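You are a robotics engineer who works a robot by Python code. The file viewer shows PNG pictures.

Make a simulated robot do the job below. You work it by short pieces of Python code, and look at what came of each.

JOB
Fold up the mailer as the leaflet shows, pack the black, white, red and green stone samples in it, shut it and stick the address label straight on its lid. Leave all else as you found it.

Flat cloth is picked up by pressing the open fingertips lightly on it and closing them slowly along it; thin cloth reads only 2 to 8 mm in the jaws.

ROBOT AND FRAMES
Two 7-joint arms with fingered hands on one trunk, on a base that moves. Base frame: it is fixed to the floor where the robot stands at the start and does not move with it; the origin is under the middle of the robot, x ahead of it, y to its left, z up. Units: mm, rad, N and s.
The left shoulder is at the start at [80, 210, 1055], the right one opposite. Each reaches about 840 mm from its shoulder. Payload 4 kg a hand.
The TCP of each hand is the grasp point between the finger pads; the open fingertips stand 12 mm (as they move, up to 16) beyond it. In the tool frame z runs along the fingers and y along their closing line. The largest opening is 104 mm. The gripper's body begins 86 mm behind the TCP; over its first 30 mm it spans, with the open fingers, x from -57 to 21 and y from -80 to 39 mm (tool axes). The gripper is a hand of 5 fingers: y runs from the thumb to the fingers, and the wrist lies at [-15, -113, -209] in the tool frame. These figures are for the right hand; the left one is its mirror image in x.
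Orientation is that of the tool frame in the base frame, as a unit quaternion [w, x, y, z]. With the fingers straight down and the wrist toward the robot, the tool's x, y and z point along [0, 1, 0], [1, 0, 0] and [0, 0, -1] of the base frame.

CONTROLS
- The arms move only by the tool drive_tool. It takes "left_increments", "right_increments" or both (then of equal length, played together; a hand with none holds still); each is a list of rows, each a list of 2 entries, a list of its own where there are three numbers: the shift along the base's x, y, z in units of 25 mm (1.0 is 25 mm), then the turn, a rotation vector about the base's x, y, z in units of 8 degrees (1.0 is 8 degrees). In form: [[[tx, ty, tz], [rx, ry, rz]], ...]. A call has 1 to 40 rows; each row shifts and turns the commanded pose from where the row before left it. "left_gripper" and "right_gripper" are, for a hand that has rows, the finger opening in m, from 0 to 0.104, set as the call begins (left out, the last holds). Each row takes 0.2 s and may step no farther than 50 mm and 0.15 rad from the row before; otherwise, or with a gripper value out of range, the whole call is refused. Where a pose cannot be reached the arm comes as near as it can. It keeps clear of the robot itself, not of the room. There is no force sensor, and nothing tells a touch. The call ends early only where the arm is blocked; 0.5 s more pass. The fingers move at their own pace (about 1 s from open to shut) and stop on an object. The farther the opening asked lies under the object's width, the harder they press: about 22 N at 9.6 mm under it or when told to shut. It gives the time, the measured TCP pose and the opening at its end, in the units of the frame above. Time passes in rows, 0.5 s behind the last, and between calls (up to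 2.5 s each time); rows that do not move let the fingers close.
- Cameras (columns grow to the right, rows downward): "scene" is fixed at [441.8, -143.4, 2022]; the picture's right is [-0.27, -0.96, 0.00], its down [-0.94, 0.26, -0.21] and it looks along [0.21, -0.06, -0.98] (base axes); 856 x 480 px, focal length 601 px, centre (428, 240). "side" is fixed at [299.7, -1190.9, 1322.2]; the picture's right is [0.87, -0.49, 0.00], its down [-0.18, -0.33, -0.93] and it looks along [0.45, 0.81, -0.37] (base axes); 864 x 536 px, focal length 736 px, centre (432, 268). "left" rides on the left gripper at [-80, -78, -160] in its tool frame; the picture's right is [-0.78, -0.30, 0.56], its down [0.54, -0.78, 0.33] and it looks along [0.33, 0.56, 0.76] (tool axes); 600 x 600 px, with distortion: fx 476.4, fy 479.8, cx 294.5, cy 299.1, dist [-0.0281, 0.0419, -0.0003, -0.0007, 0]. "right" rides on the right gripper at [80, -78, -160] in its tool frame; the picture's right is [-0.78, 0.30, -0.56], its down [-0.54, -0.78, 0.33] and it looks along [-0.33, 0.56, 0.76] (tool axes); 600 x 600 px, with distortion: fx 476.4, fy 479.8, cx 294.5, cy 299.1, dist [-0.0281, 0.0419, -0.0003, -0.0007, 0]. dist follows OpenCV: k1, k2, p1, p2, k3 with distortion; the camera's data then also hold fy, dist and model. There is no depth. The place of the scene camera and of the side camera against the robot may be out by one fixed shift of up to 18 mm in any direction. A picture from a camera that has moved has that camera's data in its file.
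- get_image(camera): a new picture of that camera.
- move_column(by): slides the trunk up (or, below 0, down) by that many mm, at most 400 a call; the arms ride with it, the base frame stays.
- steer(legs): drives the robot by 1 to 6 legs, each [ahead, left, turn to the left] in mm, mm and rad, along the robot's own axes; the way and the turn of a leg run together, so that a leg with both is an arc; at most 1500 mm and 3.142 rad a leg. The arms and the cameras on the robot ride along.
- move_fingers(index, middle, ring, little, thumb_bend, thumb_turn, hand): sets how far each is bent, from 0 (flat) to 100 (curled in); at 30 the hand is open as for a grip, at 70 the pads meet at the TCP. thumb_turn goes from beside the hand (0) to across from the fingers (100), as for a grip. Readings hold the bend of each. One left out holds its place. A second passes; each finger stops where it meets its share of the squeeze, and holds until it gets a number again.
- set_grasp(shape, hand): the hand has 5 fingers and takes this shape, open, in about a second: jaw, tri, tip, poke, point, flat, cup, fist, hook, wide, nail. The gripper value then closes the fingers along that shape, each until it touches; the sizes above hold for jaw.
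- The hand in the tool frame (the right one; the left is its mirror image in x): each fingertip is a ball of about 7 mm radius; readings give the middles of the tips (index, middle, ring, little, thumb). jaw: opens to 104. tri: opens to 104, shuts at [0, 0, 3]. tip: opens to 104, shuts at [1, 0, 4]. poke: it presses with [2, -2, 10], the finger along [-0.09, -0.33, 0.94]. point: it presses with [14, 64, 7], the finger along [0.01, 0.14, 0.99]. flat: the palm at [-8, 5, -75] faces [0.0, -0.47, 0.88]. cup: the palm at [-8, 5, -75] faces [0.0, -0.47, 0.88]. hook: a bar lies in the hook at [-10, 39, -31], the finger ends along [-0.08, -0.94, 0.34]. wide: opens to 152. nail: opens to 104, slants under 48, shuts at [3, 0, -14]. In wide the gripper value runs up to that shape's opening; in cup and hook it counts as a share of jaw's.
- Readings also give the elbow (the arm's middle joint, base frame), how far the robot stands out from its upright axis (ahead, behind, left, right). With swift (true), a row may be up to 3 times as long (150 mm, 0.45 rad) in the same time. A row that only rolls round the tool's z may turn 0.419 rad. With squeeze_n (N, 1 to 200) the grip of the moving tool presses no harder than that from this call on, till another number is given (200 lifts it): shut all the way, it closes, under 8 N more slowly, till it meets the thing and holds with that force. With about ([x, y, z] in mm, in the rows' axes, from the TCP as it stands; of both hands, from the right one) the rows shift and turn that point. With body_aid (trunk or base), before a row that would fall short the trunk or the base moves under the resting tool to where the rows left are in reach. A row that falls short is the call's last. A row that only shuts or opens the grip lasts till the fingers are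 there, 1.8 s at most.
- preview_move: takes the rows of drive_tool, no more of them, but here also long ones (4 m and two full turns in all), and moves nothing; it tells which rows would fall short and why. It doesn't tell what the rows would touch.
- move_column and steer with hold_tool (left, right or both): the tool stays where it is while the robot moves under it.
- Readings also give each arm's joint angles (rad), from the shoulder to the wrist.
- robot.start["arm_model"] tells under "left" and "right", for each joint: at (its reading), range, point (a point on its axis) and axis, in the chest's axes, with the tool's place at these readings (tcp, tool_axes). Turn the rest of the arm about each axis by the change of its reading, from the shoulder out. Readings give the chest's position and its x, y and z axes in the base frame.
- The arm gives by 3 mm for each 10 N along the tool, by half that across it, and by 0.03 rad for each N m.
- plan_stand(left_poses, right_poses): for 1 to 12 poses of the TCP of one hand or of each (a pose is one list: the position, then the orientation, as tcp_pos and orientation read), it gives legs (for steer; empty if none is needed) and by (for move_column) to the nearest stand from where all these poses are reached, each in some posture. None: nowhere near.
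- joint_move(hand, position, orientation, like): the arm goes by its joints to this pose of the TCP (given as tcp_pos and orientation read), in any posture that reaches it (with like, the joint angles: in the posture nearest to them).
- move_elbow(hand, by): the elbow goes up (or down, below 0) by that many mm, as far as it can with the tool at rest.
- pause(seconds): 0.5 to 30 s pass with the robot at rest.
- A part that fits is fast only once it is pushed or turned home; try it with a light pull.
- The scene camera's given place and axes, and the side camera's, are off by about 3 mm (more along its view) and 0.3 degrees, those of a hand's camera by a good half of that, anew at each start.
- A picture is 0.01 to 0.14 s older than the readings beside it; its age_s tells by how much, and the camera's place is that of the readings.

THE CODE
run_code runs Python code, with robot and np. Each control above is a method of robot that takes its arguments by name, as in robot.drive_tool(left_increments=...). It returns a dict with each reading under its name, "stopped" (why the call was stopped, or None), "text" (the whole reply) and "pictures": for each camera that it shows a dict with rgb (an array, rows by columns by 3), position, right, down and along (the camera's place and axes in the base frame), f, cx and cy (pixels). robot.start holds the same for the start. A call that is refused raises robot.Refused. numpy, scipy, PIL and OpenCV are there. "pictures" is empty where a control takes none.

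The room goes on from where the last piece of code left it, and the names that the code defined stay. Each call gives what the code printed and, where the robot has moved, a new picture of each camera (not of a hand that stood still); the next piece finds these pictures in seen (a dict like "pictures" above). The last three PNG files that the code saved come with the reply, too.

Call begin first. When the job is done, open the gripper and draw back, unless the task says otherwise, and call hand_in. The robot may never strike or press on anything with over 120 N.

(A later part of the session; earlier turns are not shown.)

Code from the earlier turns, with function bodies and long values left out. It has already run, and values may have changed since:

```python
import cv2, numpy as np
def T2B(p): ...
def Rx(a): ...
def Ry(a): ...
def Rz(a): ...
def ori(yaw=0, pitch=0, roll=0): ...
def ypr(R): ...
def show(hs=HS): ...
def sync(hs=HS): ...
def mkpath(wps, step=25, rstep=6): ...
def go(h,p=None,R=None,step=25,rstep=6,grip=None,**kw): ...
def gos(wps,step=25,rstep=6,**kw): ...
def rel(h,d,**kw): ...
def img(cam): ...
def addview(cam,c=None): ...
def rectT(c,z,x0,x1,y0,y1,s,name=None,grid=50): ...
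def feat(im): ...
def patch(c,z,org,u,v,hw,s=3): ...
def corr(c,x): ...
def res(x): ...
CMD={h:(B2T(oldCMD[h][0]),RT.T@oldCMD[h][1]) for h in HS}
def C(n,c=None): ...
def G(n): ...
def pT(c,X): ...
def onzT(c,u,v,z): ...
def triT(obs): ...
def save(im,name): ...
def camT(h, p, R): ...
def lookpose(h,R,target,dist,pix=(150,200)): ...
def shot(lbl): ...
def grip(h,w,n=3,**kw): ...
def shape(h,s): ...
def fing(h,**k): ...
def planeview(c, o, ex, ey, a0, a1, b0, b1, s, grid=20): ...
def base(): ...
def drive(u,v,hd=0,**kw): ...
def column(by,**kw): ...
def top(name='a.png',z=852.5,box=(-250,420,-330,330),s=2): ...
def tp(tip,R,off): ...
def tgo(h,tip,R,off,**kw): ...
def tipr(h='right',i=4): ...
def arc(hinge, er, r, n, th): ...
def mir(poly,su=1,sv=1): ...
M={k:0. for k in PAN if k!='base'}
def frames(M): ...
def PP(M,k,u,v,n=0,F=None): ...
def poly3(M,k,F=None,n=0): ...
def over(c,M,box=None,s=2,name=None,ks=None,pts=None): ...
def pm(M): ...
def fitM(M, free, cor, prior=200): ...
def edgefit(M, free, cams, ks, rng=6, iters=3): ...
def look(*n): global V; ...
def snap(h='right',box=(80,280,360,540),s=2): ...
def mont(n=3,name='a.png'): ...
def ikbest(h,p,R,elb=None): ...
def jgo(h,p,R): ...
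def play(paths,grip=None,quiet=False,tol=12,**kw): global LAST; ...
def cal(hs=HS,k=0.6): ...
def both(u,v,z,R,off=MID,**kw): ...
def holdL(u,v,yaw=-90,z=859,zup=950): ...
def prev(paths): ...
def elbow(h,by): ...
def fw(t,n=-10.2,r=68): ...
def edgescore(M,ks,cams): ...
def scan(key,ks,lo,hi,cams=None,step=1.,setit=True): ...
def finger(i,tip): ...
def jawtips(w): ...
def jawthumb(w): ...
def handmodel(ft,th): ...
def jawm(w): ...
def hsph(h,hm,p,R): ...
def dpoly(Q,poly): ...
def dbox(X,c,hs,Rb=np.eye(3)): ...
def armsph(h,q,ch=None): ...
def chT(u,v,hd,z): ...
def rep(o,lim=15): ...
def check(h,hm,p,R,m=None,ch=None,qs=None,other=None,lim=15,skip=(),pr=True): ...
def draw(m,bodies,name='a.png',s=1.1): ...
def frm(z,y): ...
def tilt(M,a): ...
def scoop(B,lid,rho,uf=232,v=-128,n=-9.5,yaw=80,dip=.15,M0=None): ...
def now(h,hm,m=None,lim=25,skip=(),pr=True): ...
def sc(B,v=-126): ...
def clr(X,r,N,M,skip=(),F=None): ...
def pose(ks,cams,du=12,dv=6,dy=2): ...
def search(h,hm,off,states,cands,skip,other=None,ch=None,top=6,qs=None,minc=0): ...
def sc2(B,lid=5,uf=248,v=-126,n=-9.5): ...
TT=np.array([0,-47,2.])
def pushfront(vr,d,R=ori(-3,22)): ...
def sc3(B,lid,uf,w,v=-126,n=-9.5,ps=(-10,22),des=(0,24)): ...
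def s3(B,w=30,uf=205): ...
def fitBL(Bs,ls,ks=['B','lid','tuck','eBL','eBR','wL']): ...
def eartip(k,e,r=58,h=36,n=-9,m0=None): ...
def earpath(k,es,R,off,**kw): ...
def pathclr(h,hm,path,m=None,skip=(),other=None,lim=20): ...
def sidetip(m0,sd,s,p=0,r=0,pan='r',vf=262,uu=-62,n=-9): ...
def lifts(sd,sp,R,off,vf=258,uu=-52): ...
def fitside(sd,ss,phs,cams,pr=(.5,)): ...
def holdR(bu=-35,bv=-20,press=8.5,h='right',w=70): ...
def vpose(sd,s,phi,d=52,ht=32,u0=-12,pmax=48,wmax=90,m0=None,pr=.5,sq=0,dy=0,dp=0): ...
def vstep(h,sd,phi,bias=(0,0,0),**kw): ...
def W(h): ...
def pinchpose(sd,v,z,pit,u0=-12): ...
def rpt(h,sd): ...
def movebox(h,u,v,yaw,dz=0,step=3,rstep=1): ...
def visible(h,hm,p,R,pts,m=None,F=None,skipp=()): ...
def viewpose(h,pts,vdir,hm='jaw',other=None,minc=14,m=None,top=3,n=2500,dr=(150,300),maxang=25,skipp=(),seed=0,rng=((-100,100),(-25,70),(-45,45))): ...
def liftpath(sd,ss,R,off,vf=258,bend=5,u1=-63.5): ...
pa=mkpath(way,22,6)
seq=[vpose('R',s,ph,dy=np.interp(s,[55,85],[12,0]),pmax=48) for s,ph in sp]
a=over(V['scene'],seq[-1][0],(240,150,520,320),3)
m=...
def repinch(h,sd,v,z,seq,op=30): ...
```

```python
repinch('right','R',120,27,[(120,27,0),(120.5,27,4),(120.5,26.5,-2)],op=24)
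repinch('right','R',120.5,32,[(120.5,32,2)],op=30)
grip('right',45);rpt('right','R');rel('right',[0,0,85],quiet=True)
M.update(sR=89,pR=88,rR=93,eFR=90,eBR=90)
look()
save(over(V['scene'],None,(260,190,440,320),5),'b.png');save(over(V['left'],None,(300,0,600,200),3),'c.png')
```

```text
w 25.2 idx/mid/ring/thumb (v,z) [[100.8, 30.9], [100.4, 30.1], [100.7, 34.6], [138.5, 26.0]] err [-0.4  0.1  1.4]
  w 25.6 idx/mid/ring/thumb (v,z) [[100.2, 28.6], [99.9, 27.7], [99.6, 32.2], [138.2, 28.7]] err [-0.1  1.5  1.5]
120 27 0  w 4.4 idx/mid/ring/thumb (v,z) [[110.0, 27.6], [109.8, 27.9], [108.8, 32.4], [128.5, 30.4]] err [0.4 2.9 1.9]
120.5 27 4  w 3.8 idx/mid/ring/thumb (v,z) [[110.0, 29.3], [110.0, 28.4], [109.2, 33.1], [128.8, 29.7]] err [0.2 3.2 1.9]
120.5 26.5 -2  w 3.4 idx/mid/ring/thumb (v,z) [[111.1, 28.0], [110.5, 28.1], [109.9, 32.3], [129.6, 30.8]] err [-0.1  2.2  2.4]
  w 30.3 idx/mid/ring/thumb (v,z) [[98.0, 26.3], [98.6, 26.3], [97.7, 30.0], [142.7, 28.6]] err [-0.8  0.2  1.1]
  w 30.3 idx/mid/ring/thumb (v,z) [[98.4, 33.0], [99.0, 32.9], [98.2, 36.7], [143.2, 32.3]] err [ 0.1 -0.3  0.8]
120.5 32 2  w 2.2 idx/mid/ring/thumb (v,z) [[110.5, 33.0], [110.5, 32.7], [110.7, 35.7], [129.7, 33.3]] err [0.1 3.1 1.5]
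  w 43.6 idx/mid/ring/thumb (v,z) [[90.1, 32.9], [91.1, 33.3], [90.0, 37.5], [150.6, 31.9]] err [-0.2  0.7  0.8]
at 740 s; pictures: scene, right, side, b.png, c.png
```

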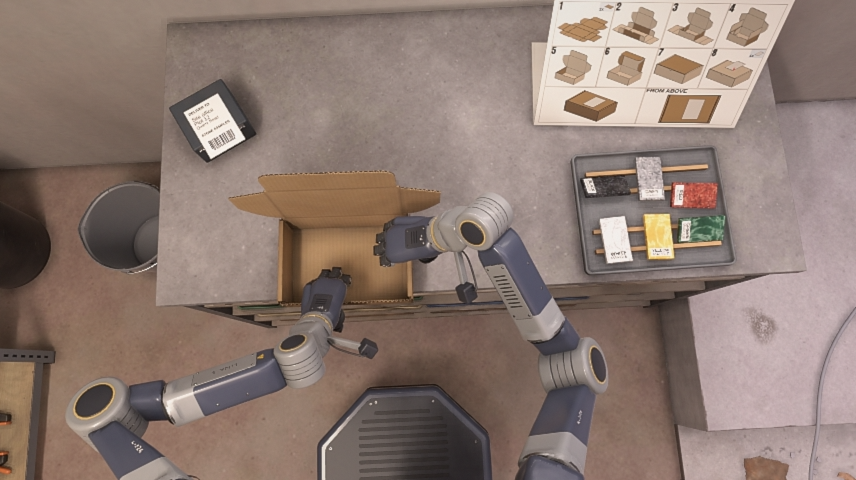

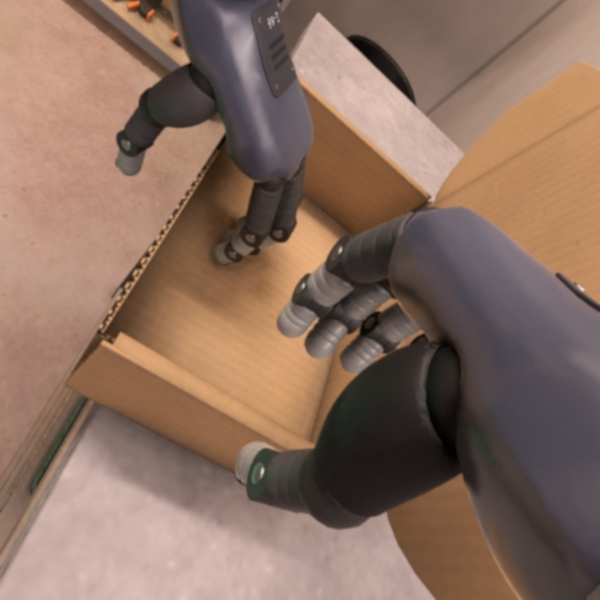

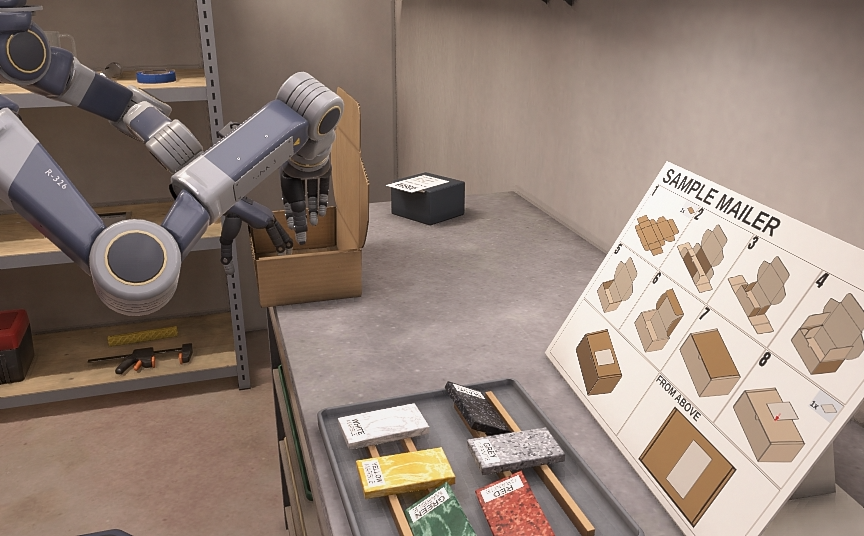

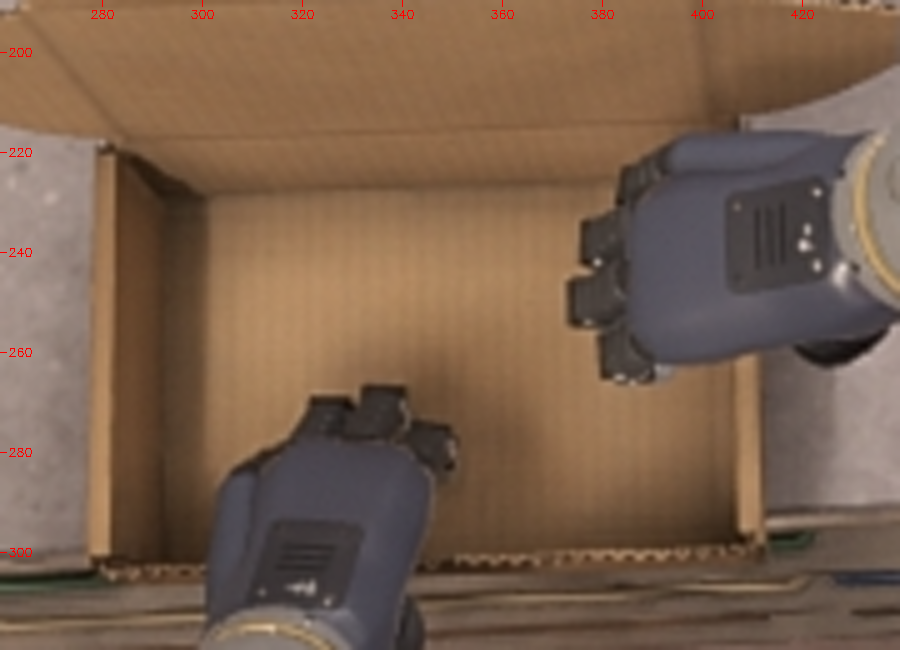

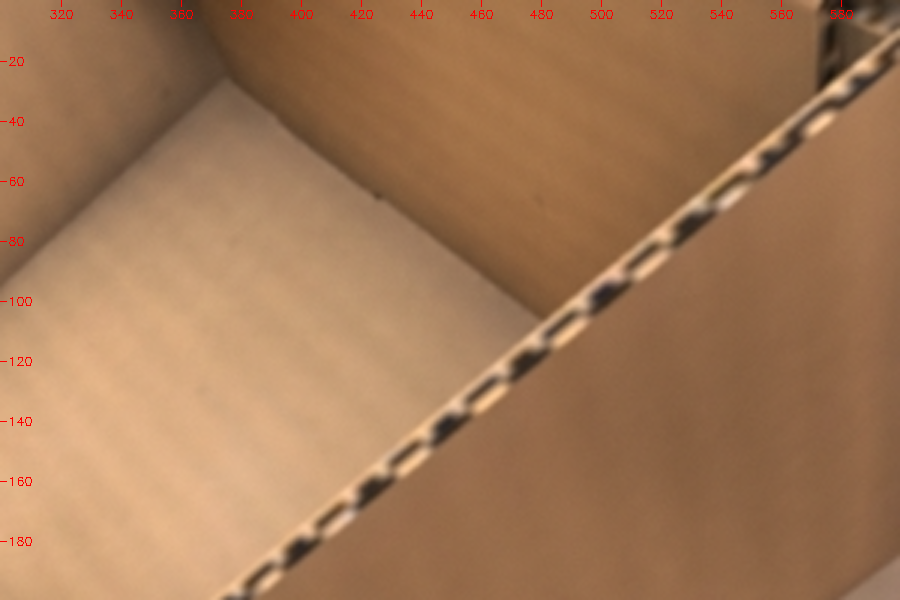

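```python
rel('right',[-60,-120,40],quiet=True)
rel('left',[0,0,16],step=5,quiet=True); sync(['left'])
print(TT)
R=ori(-3,22);t0=PP(M,'base',-78.5-20,0,14)
for R_,hh in ((ori(-3,22),14),(ori(-3,10),22),(ori(-3,0),30)):
    for d in (0,10):
        check('left',jawm(80),tp(PP(M,'base',-78.5-20+d,0,hh),R_,TT),R_,M,lim=20)
look();pose(['base','sR','sL','B','lid','tuck','wL','wR'],['scene','side'],2,2,1);fitBL(np.arange(84,93,.5),[-1],['B','lid','tuck','wL','wR'])
```

```text
[  0. -47.   2.]
left [-159.    8.  885.] ik 0 [1.0, 0.5, -2.0, 2.0, -0.4, -1.2, 1.2] F/td:10 base/td:15
left [-149.    8.  885.] ik 0 [1.0, 0.5, -2.0, 2.0, -0.4, -1.2, 1.1] F/td:-0 base/td:7
left [-156.    8.  884.] ik 0 [0.7, 0.1, -1.3, 2.0, -0.3, -1.3, 0.5] F/tb:2 base/td:20
left [-146.    7.  884.] ik 0 [0.7, 0.2, -1.3, 1.9, -0.2, -1.3, 0.6] F/tb:-7 base/td:14
left [-155.    7.  884.] ik 0 [0.6, 0.5, -1.3, 1.9, 0.0, -1.5, 0.7] F/tb:-4 base/f0d:19
left [-145.    7.  884.] ik 0 [0.6, 0.5, -1.3, 1.9, 0.0, -1.5, 0.7] F/tm:-11 base/f0d:19
pose {'u': -102.0, 'v': 8.0, 'yaw': -0.6}
[(219.6, 88.0, -1.0), (203.3, 88.5, -1.0), (193.3, 87.5, -1.0), (164.1, 89.0, -1.0), (151.1, 87.0, -1.0), (127.8, 89.5, -1.0)]
at 743 s; pictures: scene, right, left, side
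```

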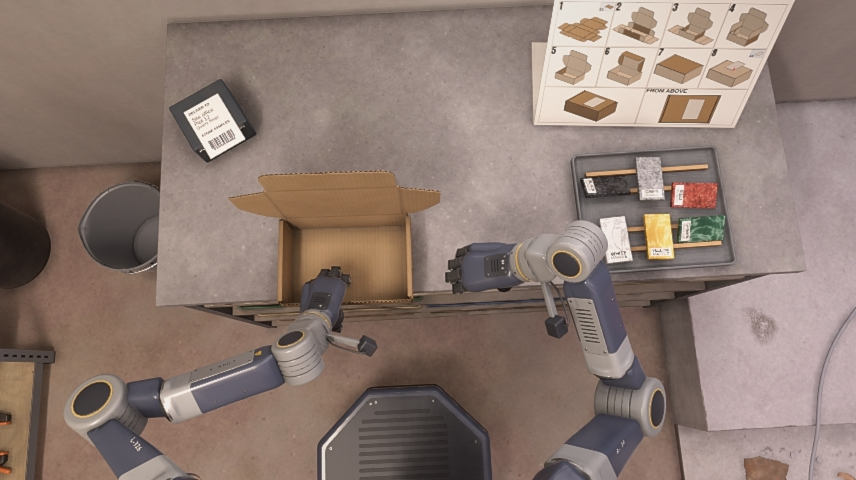

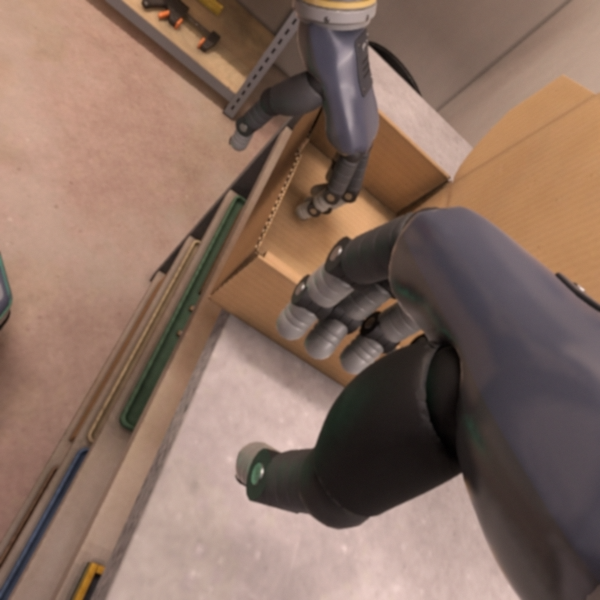

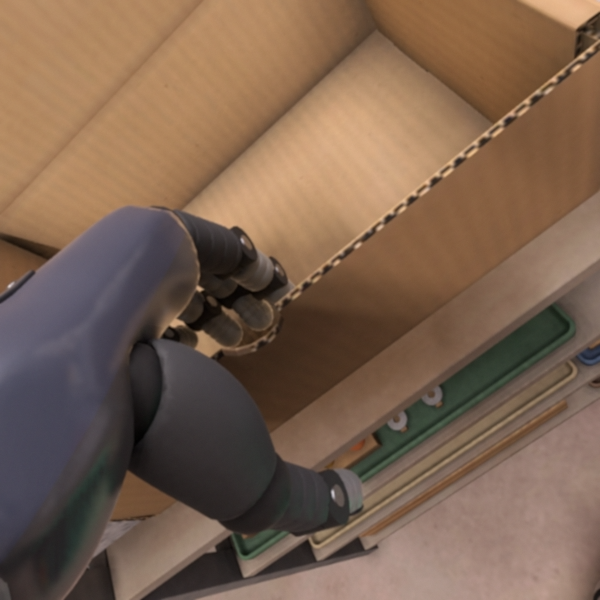

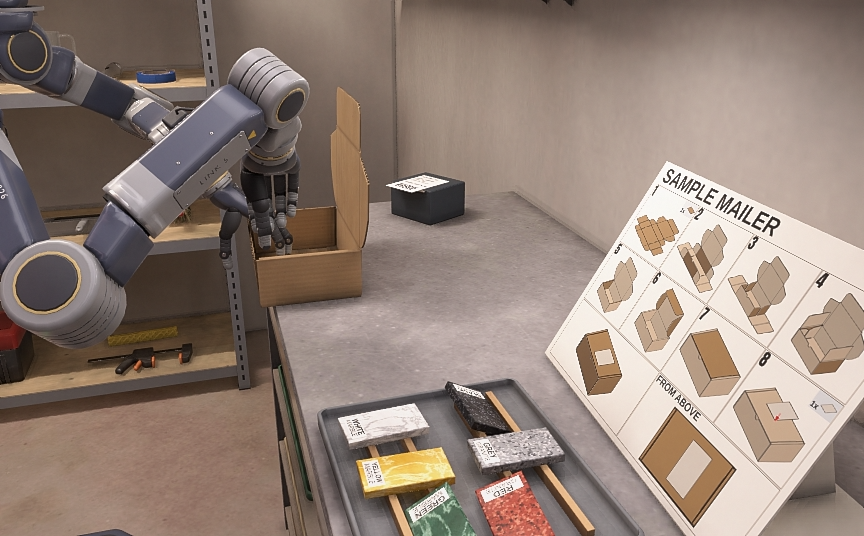

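```python
R=ori(-3,22);t0=PP(M,'base',-78.5-22,0,20)
pa=mkpath([{'left':(CMD['left'][0]+[0,0,20],None)},{'left':(tp(t0,R,TT),R)}],8,4);pathclr('left',jawm(75),pa['left'])
play(pa,grip={'left':80},quiet=True);cal('left')
tgo('left',t0+[12+28,0,0],R,TT,step=4,quiet=True);tgo('left',t0+[28,0,0],R,TT,step=6,quiet=True)
rel('left',[-10,0,110],quiet=True)
look();M['u']+=28
BOXK=['base','sR','sL','B','lid','tuck','wL','wR']
pose(BOXK,['scene','side'],8,4,4);fitBL(np.arange(84,93,.5),[-1],['B','lid','tuck','wL','wR']);scan('F',['F'],82,96,cams=['right','left'],step=.5)
save(over(V['scene'],M,(220,130,460,320),4),'b.png');save(over(V['left'],M,None,1.5),'a.png')
```

```text
left 10 rows: F/td@9:9 base/f1d@0:14 table/f1d@0:17
pose {'u': -73.8, 'v': 7.5, 'yaw': -0.7}
[(213.6, 88.0, -1.0), (201.0, 88.5, -1.0), (191.5, 87.5, -1.0), (161.2, 89.0, -1.0), (159.5, 87.0, -1.0), (133.4, 86.5, -1.0)]
F [(88.0, 15.7), (90.5, 9.1), (85.5, 3.4)]
at 749 s; pictures: scene, left, side, b.png, a.png
```

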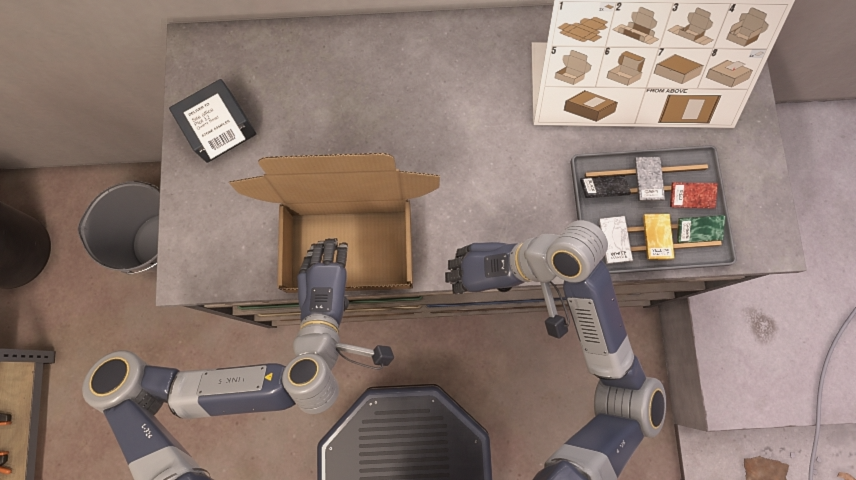

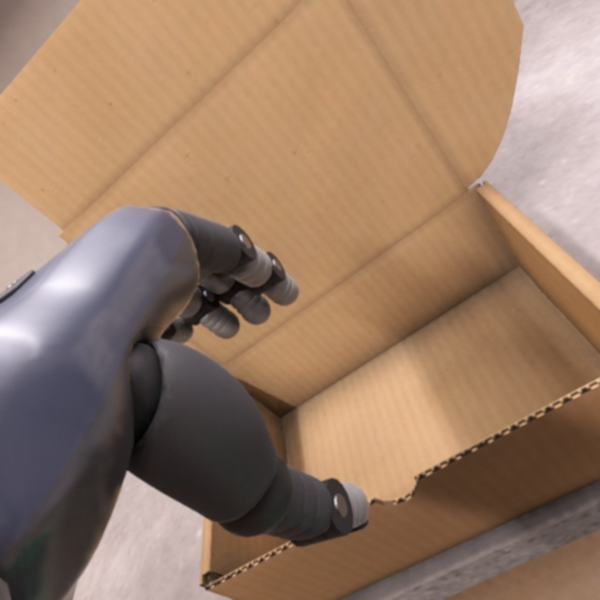

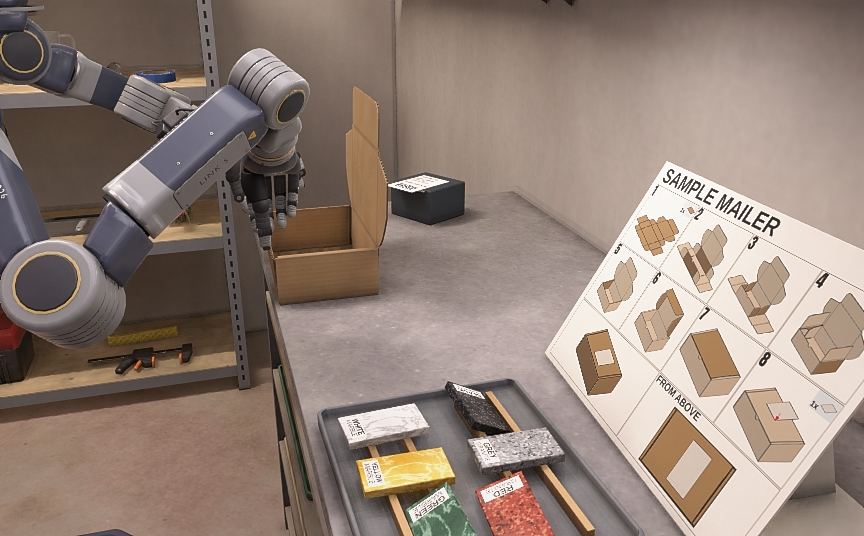

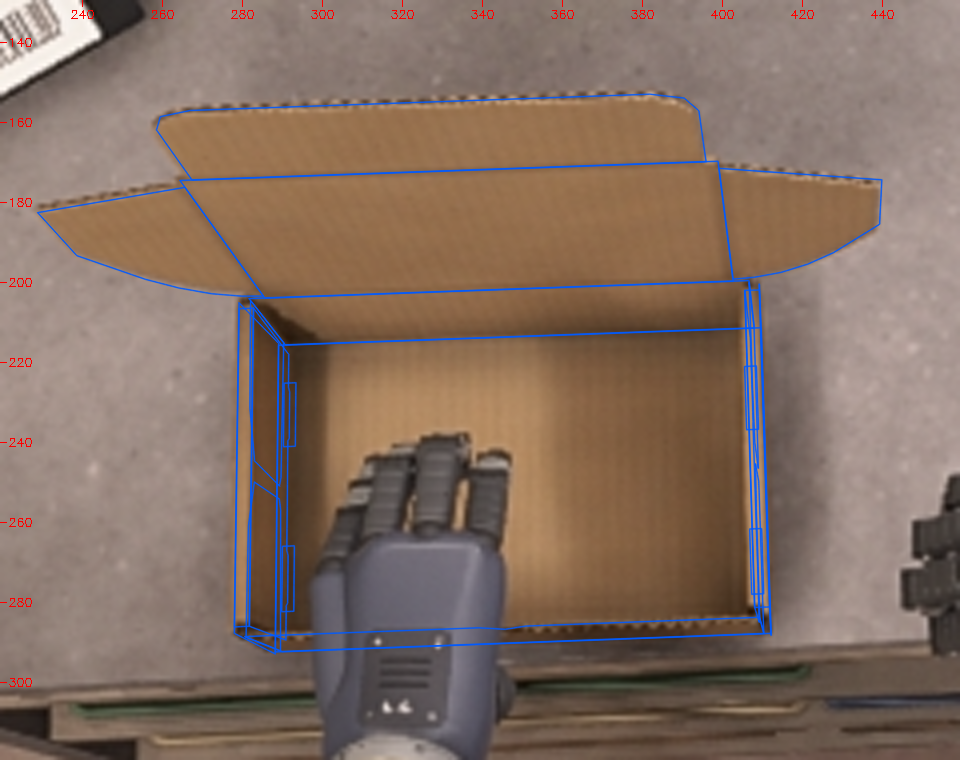

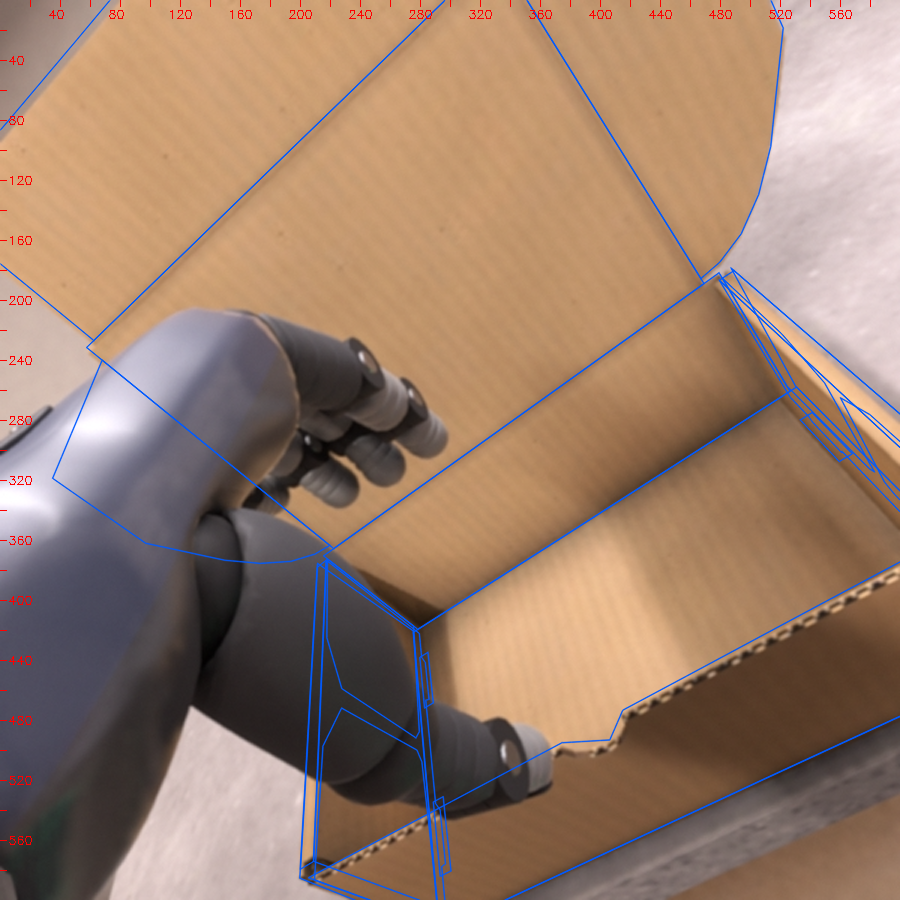

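```python
rel('left',[-90,120,60],quiet=True)
go('right',[-200,-290,1040],ori(20,0,0),quiet=True,grip=80)
show(['left','right'])
drive(-580,-340,0);show(['left','right'])
look('scene','side')
save(over(V['scene'],None,(560,135,750,285),5),'a.png');save(over(V['side'],None,(310,370,650,536),3),'b.png')
```

```text
STOPPED None {'left hand out of reach, approached as far as the arm can': "row 6 (row 6: the arm would meet the robot's body; short by 23.0 mm and 0.0 rad)"}
left p [-206.2   91.2 1040.8] ypr [-3.  22.1  0. ] err [ 25.5 -35.5 -20.2] dR 0.1 w 79.8 q [1.06, 1.18, -1.7, 2.52, 0.23, -1.55, 1.28]
Traceback (most recent call last):
  File "code138", line 2, in <module>
    rel('left',[-90,120,60],quiet=True)
    ~~~^^^^^^^^^^^^^^^^^^^^^^^^^^^^^^^^
  File "code7", line 68, in rel
    def rel(h,d,**kw): return go(h,CMD[h][0]+np.array(d,float),None,**kw)
                              ~~^^^^^^^^^^^^^^^^^^^^^^^^^^^^^^^^^^^^^^^^^
  File "code7", line 66, in go
    return play(mkpath([{h:(p,R)}],step,rstep),grip=None if grip is None else {h:grip},**kw)
  File "code33", line 17, in play
    print('STOPPED',r['stopped'],extra); show(list(paths)); sync(list(paths)); raise RuntimeError('move fell short')
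                                                                               ^^^^^^^^^^^^^^^^^^^^^^^^^^^^^^^^^^^^^
RuntimeError: move fell short
at 751 s; pictures: scene, left, side
```

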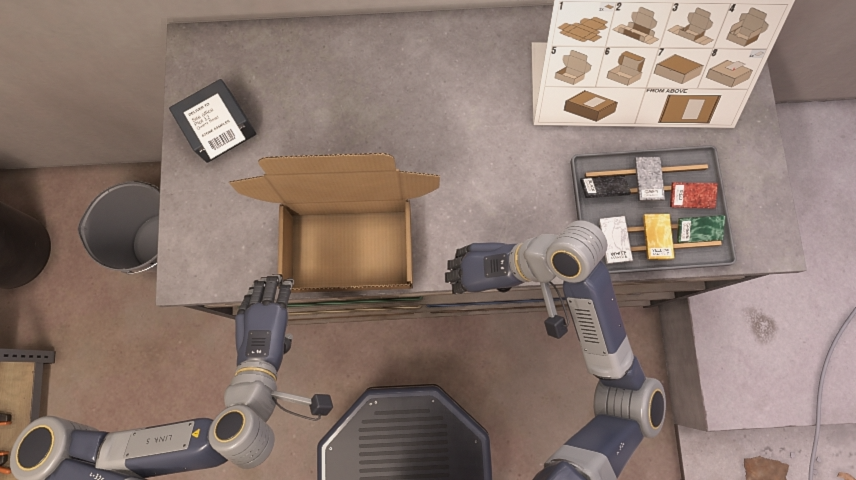

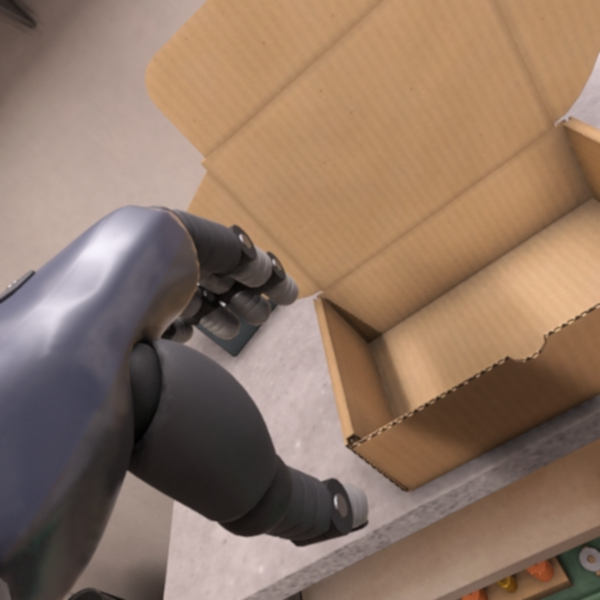

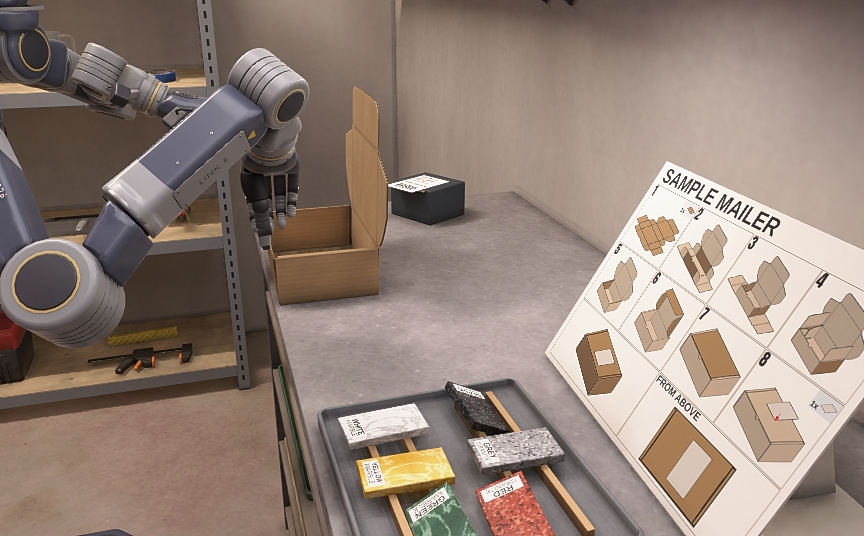

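```python
gos([{'left':([-215,260,1030],ori(-5,5,0))},{'left':([-300,380,950],ori(-5,0,0))},{'left':([-320,390,830],ori(-5,0,0))}])
go('right',[-170,-300,1030],ori(20,0,0),quiet=True,grip=80)
show(['right'])
drive(-580,-340,0);show(['left','right'])
look('scene','side','right')
save(over(V['scene'],None,(560,135,750,285),5),'a.png');save(over(V['side'],None,(310,370,650,536),3),'b.png')
```

```text
left p [-317.7  390.   831. ] ypr [-5.3  0.2 -0.3] err [2.3 0.  1. ] dR 0.4 w 79.8 q [1.78, 0.08, -0.59, 1.83, 0.67, -1.66, -1.13]
right p [-169.9 -299.2 1029.7] ypr [20.3 -0.  -0.2] err [ 0.1  0.8 -0.3] dR 0.4 w 81.9 q [1.13, 0.9, -0.99, 2.08, 0.98, -1.68, 0.14]
base (array([-575.7, -339.6]), np.float64(-0.4669588314173574))
left p [-290.3  102.6  831.5] ypr [-5.4  0.2 -0.1] err [0. 0. 0.] dR 0.0 w 79.8 q [1.78, 0.08, -0.59, 1.83, 0.66, -1.66, -1.13]
right p [-144.6 -585.1 1031.7] ypr [20.2  0.1 -0.1] err [0. 0. 0.] dR 0.0 w 81.9 q [1.13, 0.9, -0.99, 2.08, 0.98, -1.68, 0.14]
at 761 s; pictures: scene, right, left, side, a.png, b.png
```

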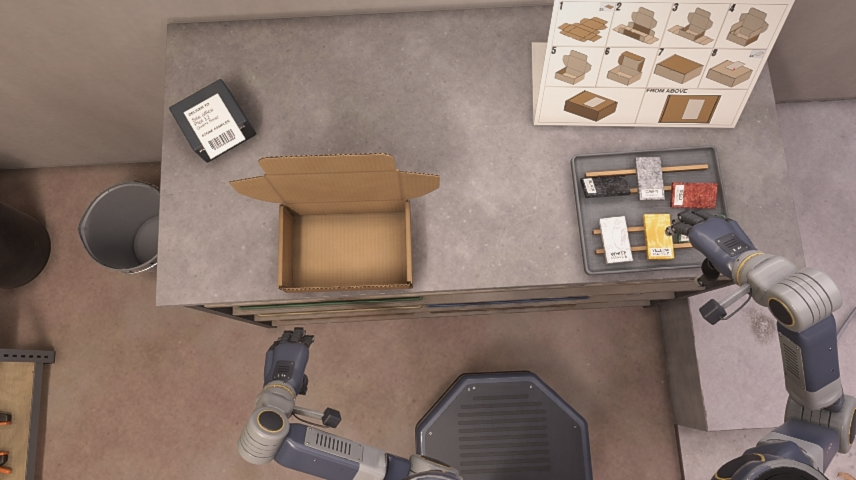

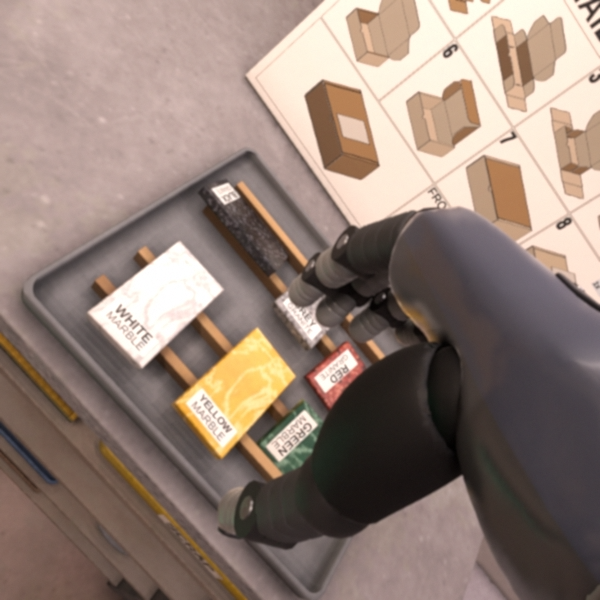

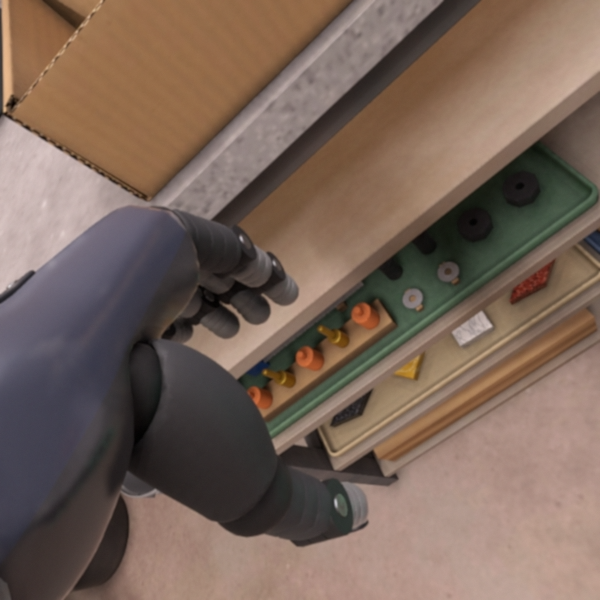

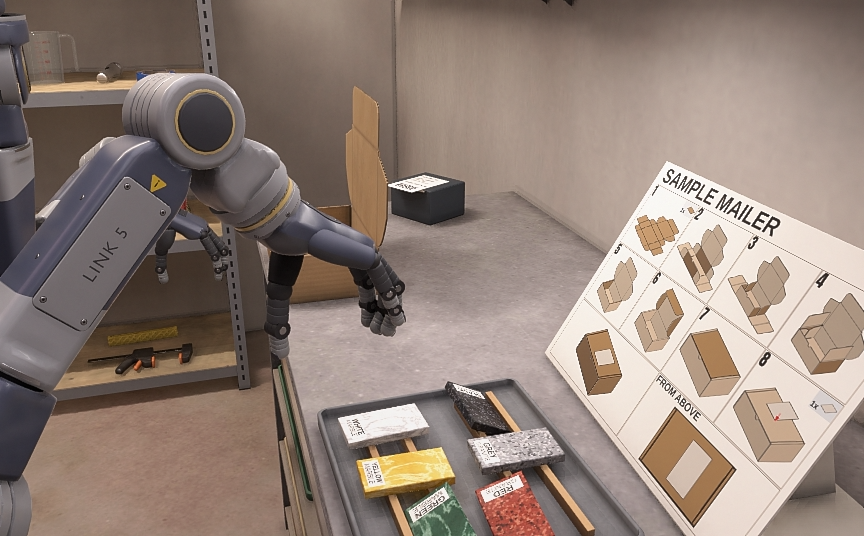

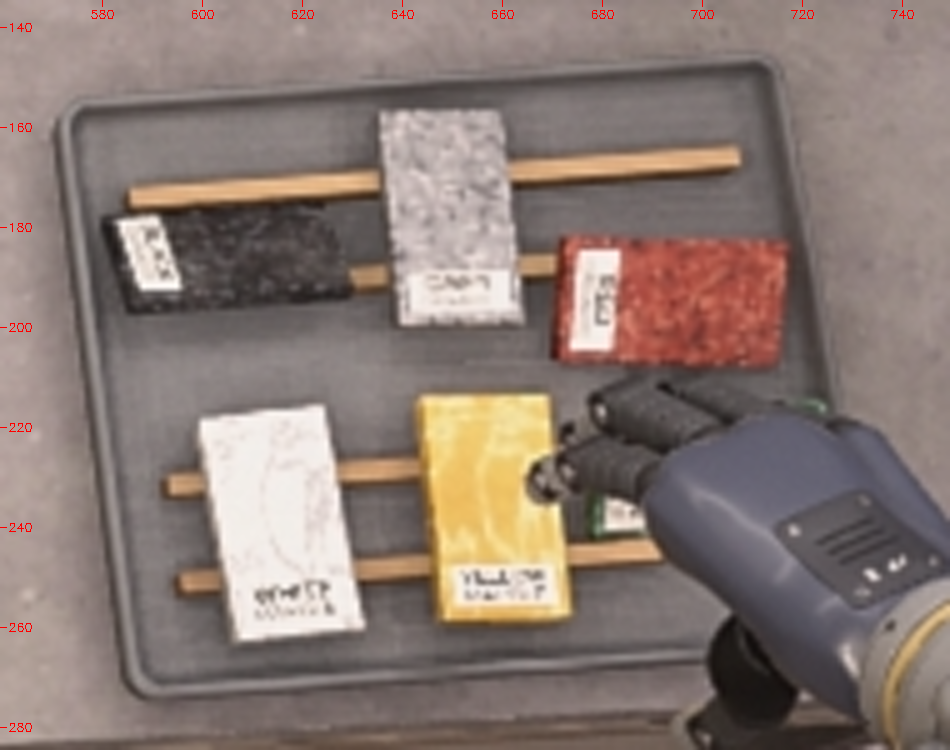

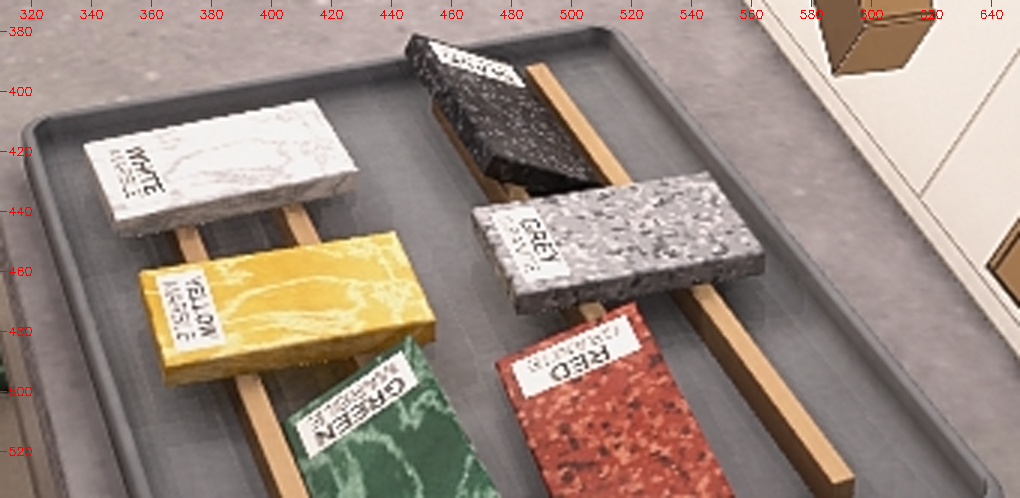

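```python
S1=V['right']
go('right',[-90,-790,1010],ori(15,-5,0),quiet=True);S2=G('right')
go('right',[-110,-800,1060],ori(-10,45,0),quiet=True);S3=G('right')
save(over(S2,None,(0,60,400,520),2.2),'a.png');save(S3['rgb'],'b.png');save(over(S1,None,(60,150,400,500),2.6),'c.png')
```

```text
at 767 s; pictures: scene, right, side, a.png, b.png, c.png
```

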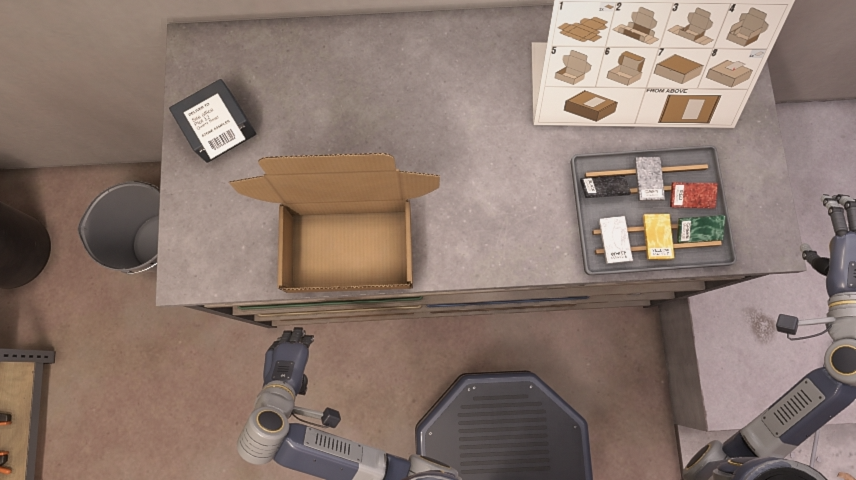

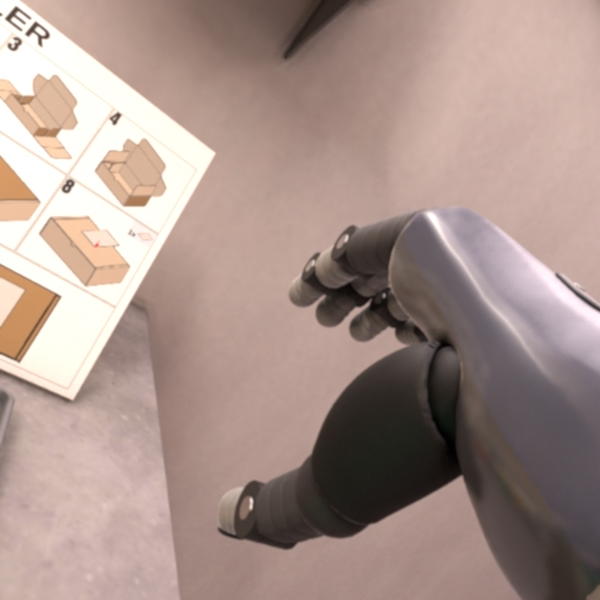

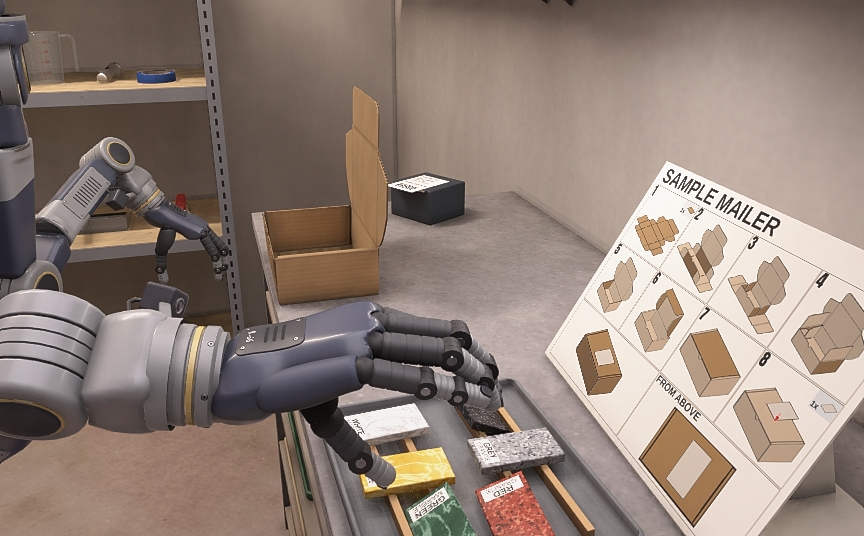

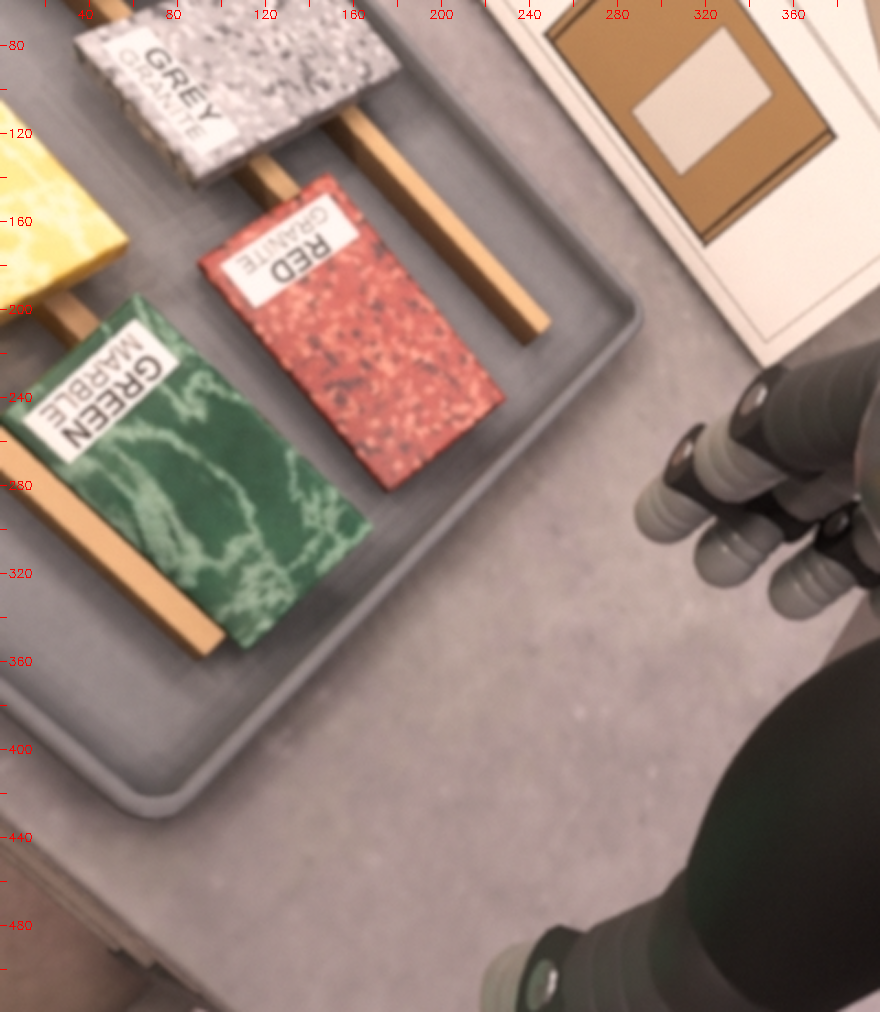

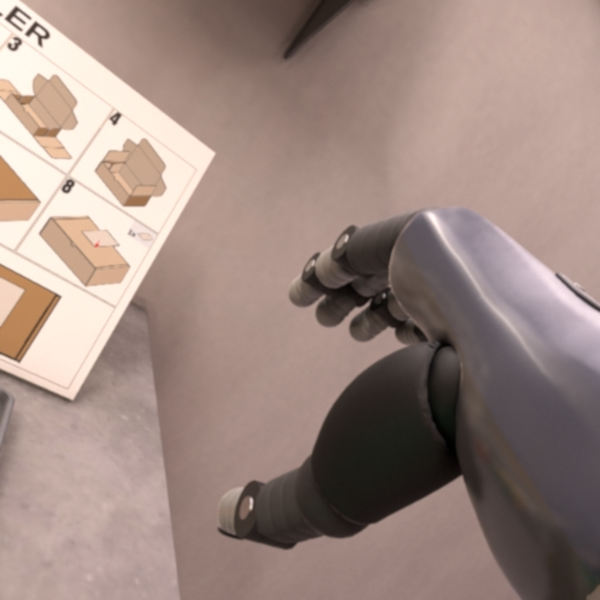

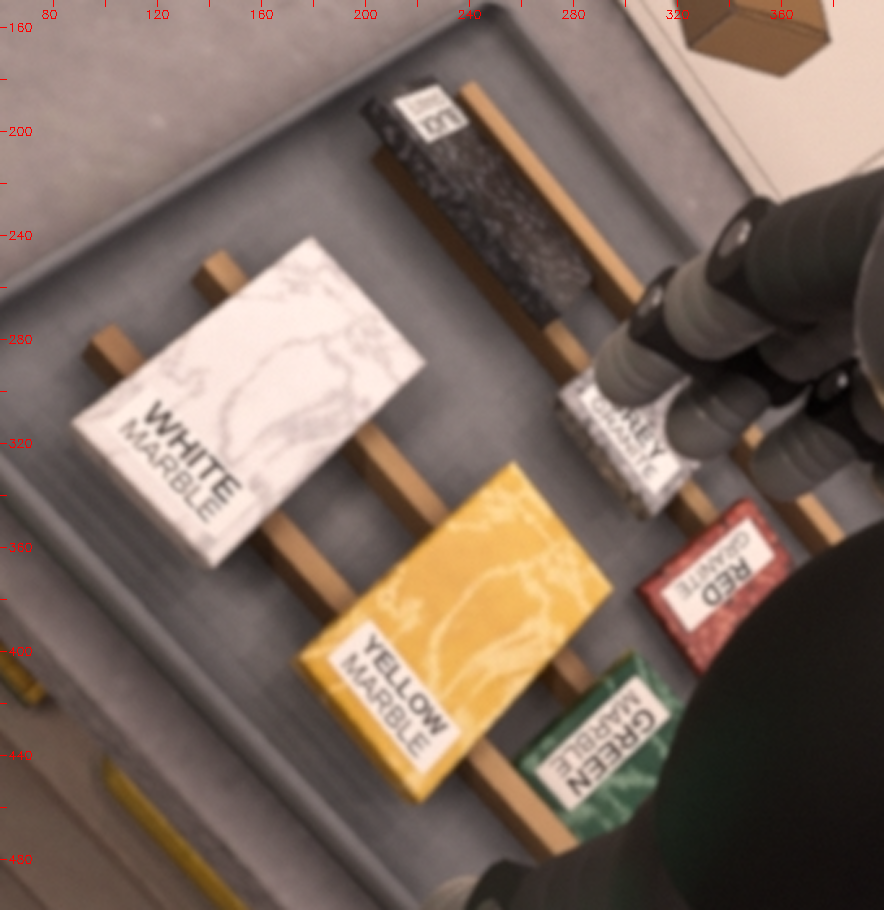

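```python
Sc,Sd=V['scene'],V['side']
def U(c,o,s): return lambda X,Y:(c,(X+.5)/s-.5+o[0],(Y+.5)/s-.5+o[1])
a1=U(S1,(60,150),2.6);a2=U(S2,(0,60),2.2);sc=U(Sc,(560,135),5);sd=U(Sd,(310,370),3)
OB={'white':{'FL':[a1(72,422),sc(235,642),sd(84,143)],'BL':[a1(312,237),sc(199,420),sd(314,100)],'BR':[a1(425,363),sc(325,405),sd(358,171)],'FR':[a1(213,568),sc(366,630),sd(117,222)]},
'yellow':{'FL':[a1(296,657),sc(443,622),sd(139,272)],'BL':[a1(513,462),sc(420,396),sd(395,232)],'BR':[a1(613,589),sc(550,395),sd(436,323)],'FR':[a1(424,800),sc(573,617),sd(167,368)]},
'red':{'FL':[a1(640,590),a2(199,262),sc(557,365),sd(497,362)],'BL':[a1(750,497),a2(330,174),sc(563,236),sd(634,302)],'BR':[a2(506,399),sc(790,241)],'FR':[a2(389,492),sc(780,367)]},
'green':{'FL':[a1(520,757),a2(0,413),sd(285,420)],'BL':[a1(636,652),a2(138,293),sd(410,337)],'BR':[a2(373,527)],'FR':[a2(245,650)]},
'black':{'FL':[a1(375,97),sc(128,314),sd(415,34)],'BL':[a1(432,78),sc(105,217),sd(522,84)],'BR':[a1(590,283),sc(323,202)],'FR':[a1(556,305),sc(352,297),sd(497,155)]},
'grey':{'FL':[a2(76,37),sc(400,325),sd(472,209)],'BL':[sc(380,110),sd(707,172)],'BR':[a2(402,68),sc(500,110),sd(765,257)],'FR':[a2(205,180),sc(524,322),sd(519,293)]}}
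from scipy.optimize import least_squares
STN={}
for k,o in OB.items():
    alongv=k in('red','green','black')
    def corners(x):
        R=Rz(x[3])@Ry(x[4])@Rx(x[5]);a,b=(x[7]/2,x[6]/2) if alongv else (x[6]/2,x[7]/2)
        return {n:x[:3]+R@[su*a,sv*b,0] for n,(su,sv) in dict(FL=(-1,1),BL=(1,1),BR=(1,-1),FR=(-1,-1)).items()},R
    def res(x):
        C,_=corners(x);return np.r_[np.concatenate([(pT(c,C[n][None])[0]-[px,py])*np.linalg.norm(T2B(C[n])-c['position'])/c['f'] for n,ob in o.items() for c,px,py in ob]),(x[6]-90)*.15,(x[7]-50)*.15]
    x0=np.r_[dict(white=(-75,-520),yellow=(-73,-605),red=(10,-690),green=(-62,-695),black=(36,-510),grey=(50,-605))[k],880,0,0,0,90,50.]
    r=least_squares(res,x0,loss='soft_l1');STN[k]=dict(c=r.x[:3],R=corners(r.x)[1],alongv=alongv,x=r.x)
    print(k,np.round(r.x,1),'rms %.1f'%np.sqrt(np.mean(res(r.x)**2)))
```

```text
white [ -81.2 -520.1  882.1    3.2    0.2   -0.2   90.1   50.5] rms 0.8
yellow [ -78.7 -605.2  882.4   -1.7    0.3   -0.5   89.8   50.7] rms 0.9
red [   2.6 -689.5  876.7   -4.1  -17.8    0.3   90.    50. ] rms 1.0
green [ -70.3 -691.9  884.4    1.4  -27.3   -7.6   90.2   46.9] rms 0.8
black [  32.1 -512.8  874.8   -2.    30.9   -2.3   88.5   53.5] rms 1.8
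grey [  41.5 -603.2  882.1   -1.1   -0.     2.1   89.1   49.9] rms 0.8
at 767 s; pictures: none, as the robot has not moved
```

```python
def slab(s,T=12):
    a,b=(25,45) if s['alongv'] else (45,25)
    return np.array([s['c']+s['R']@[su*a,sv*b,-dz] for dz in (0,T) for su,sv in ((-1,1),(1,1),(1,-1),(-1,-1))])
def overs(c,box,s,S=None):
    im=over(c,None,box,s)
    for k,o in (S or STN).items():
        p=(pT(c,slab(o))-box[:2]+.5)*s-.5
        for i,j in ((0,1),(1,2),(2,3),(3,0),(4,5),(5,6),(6,7),(7,4),(0,4),(1,5),(2,6),(3,7)):
            cv2.line(im,tuple(int(round(a*16)) for a in p[i]),tuple(int(round(a*16)) for a in p[j]),(0,90,255) if i<4 and j<4 else (0,200,200),1,cv2.LINE_AA,4)
    return im
Sc2=G('scene')
save(overs(Sc2,(560,135,750,285),5),'a.png');save(overs(Sd,(310,370,650,536),3),'b.png');save(over(Sc2,None,(570,165,740,255),6),'c.png')
```

```text
at 767 s; pictures: a.png, b.png, c.png
```

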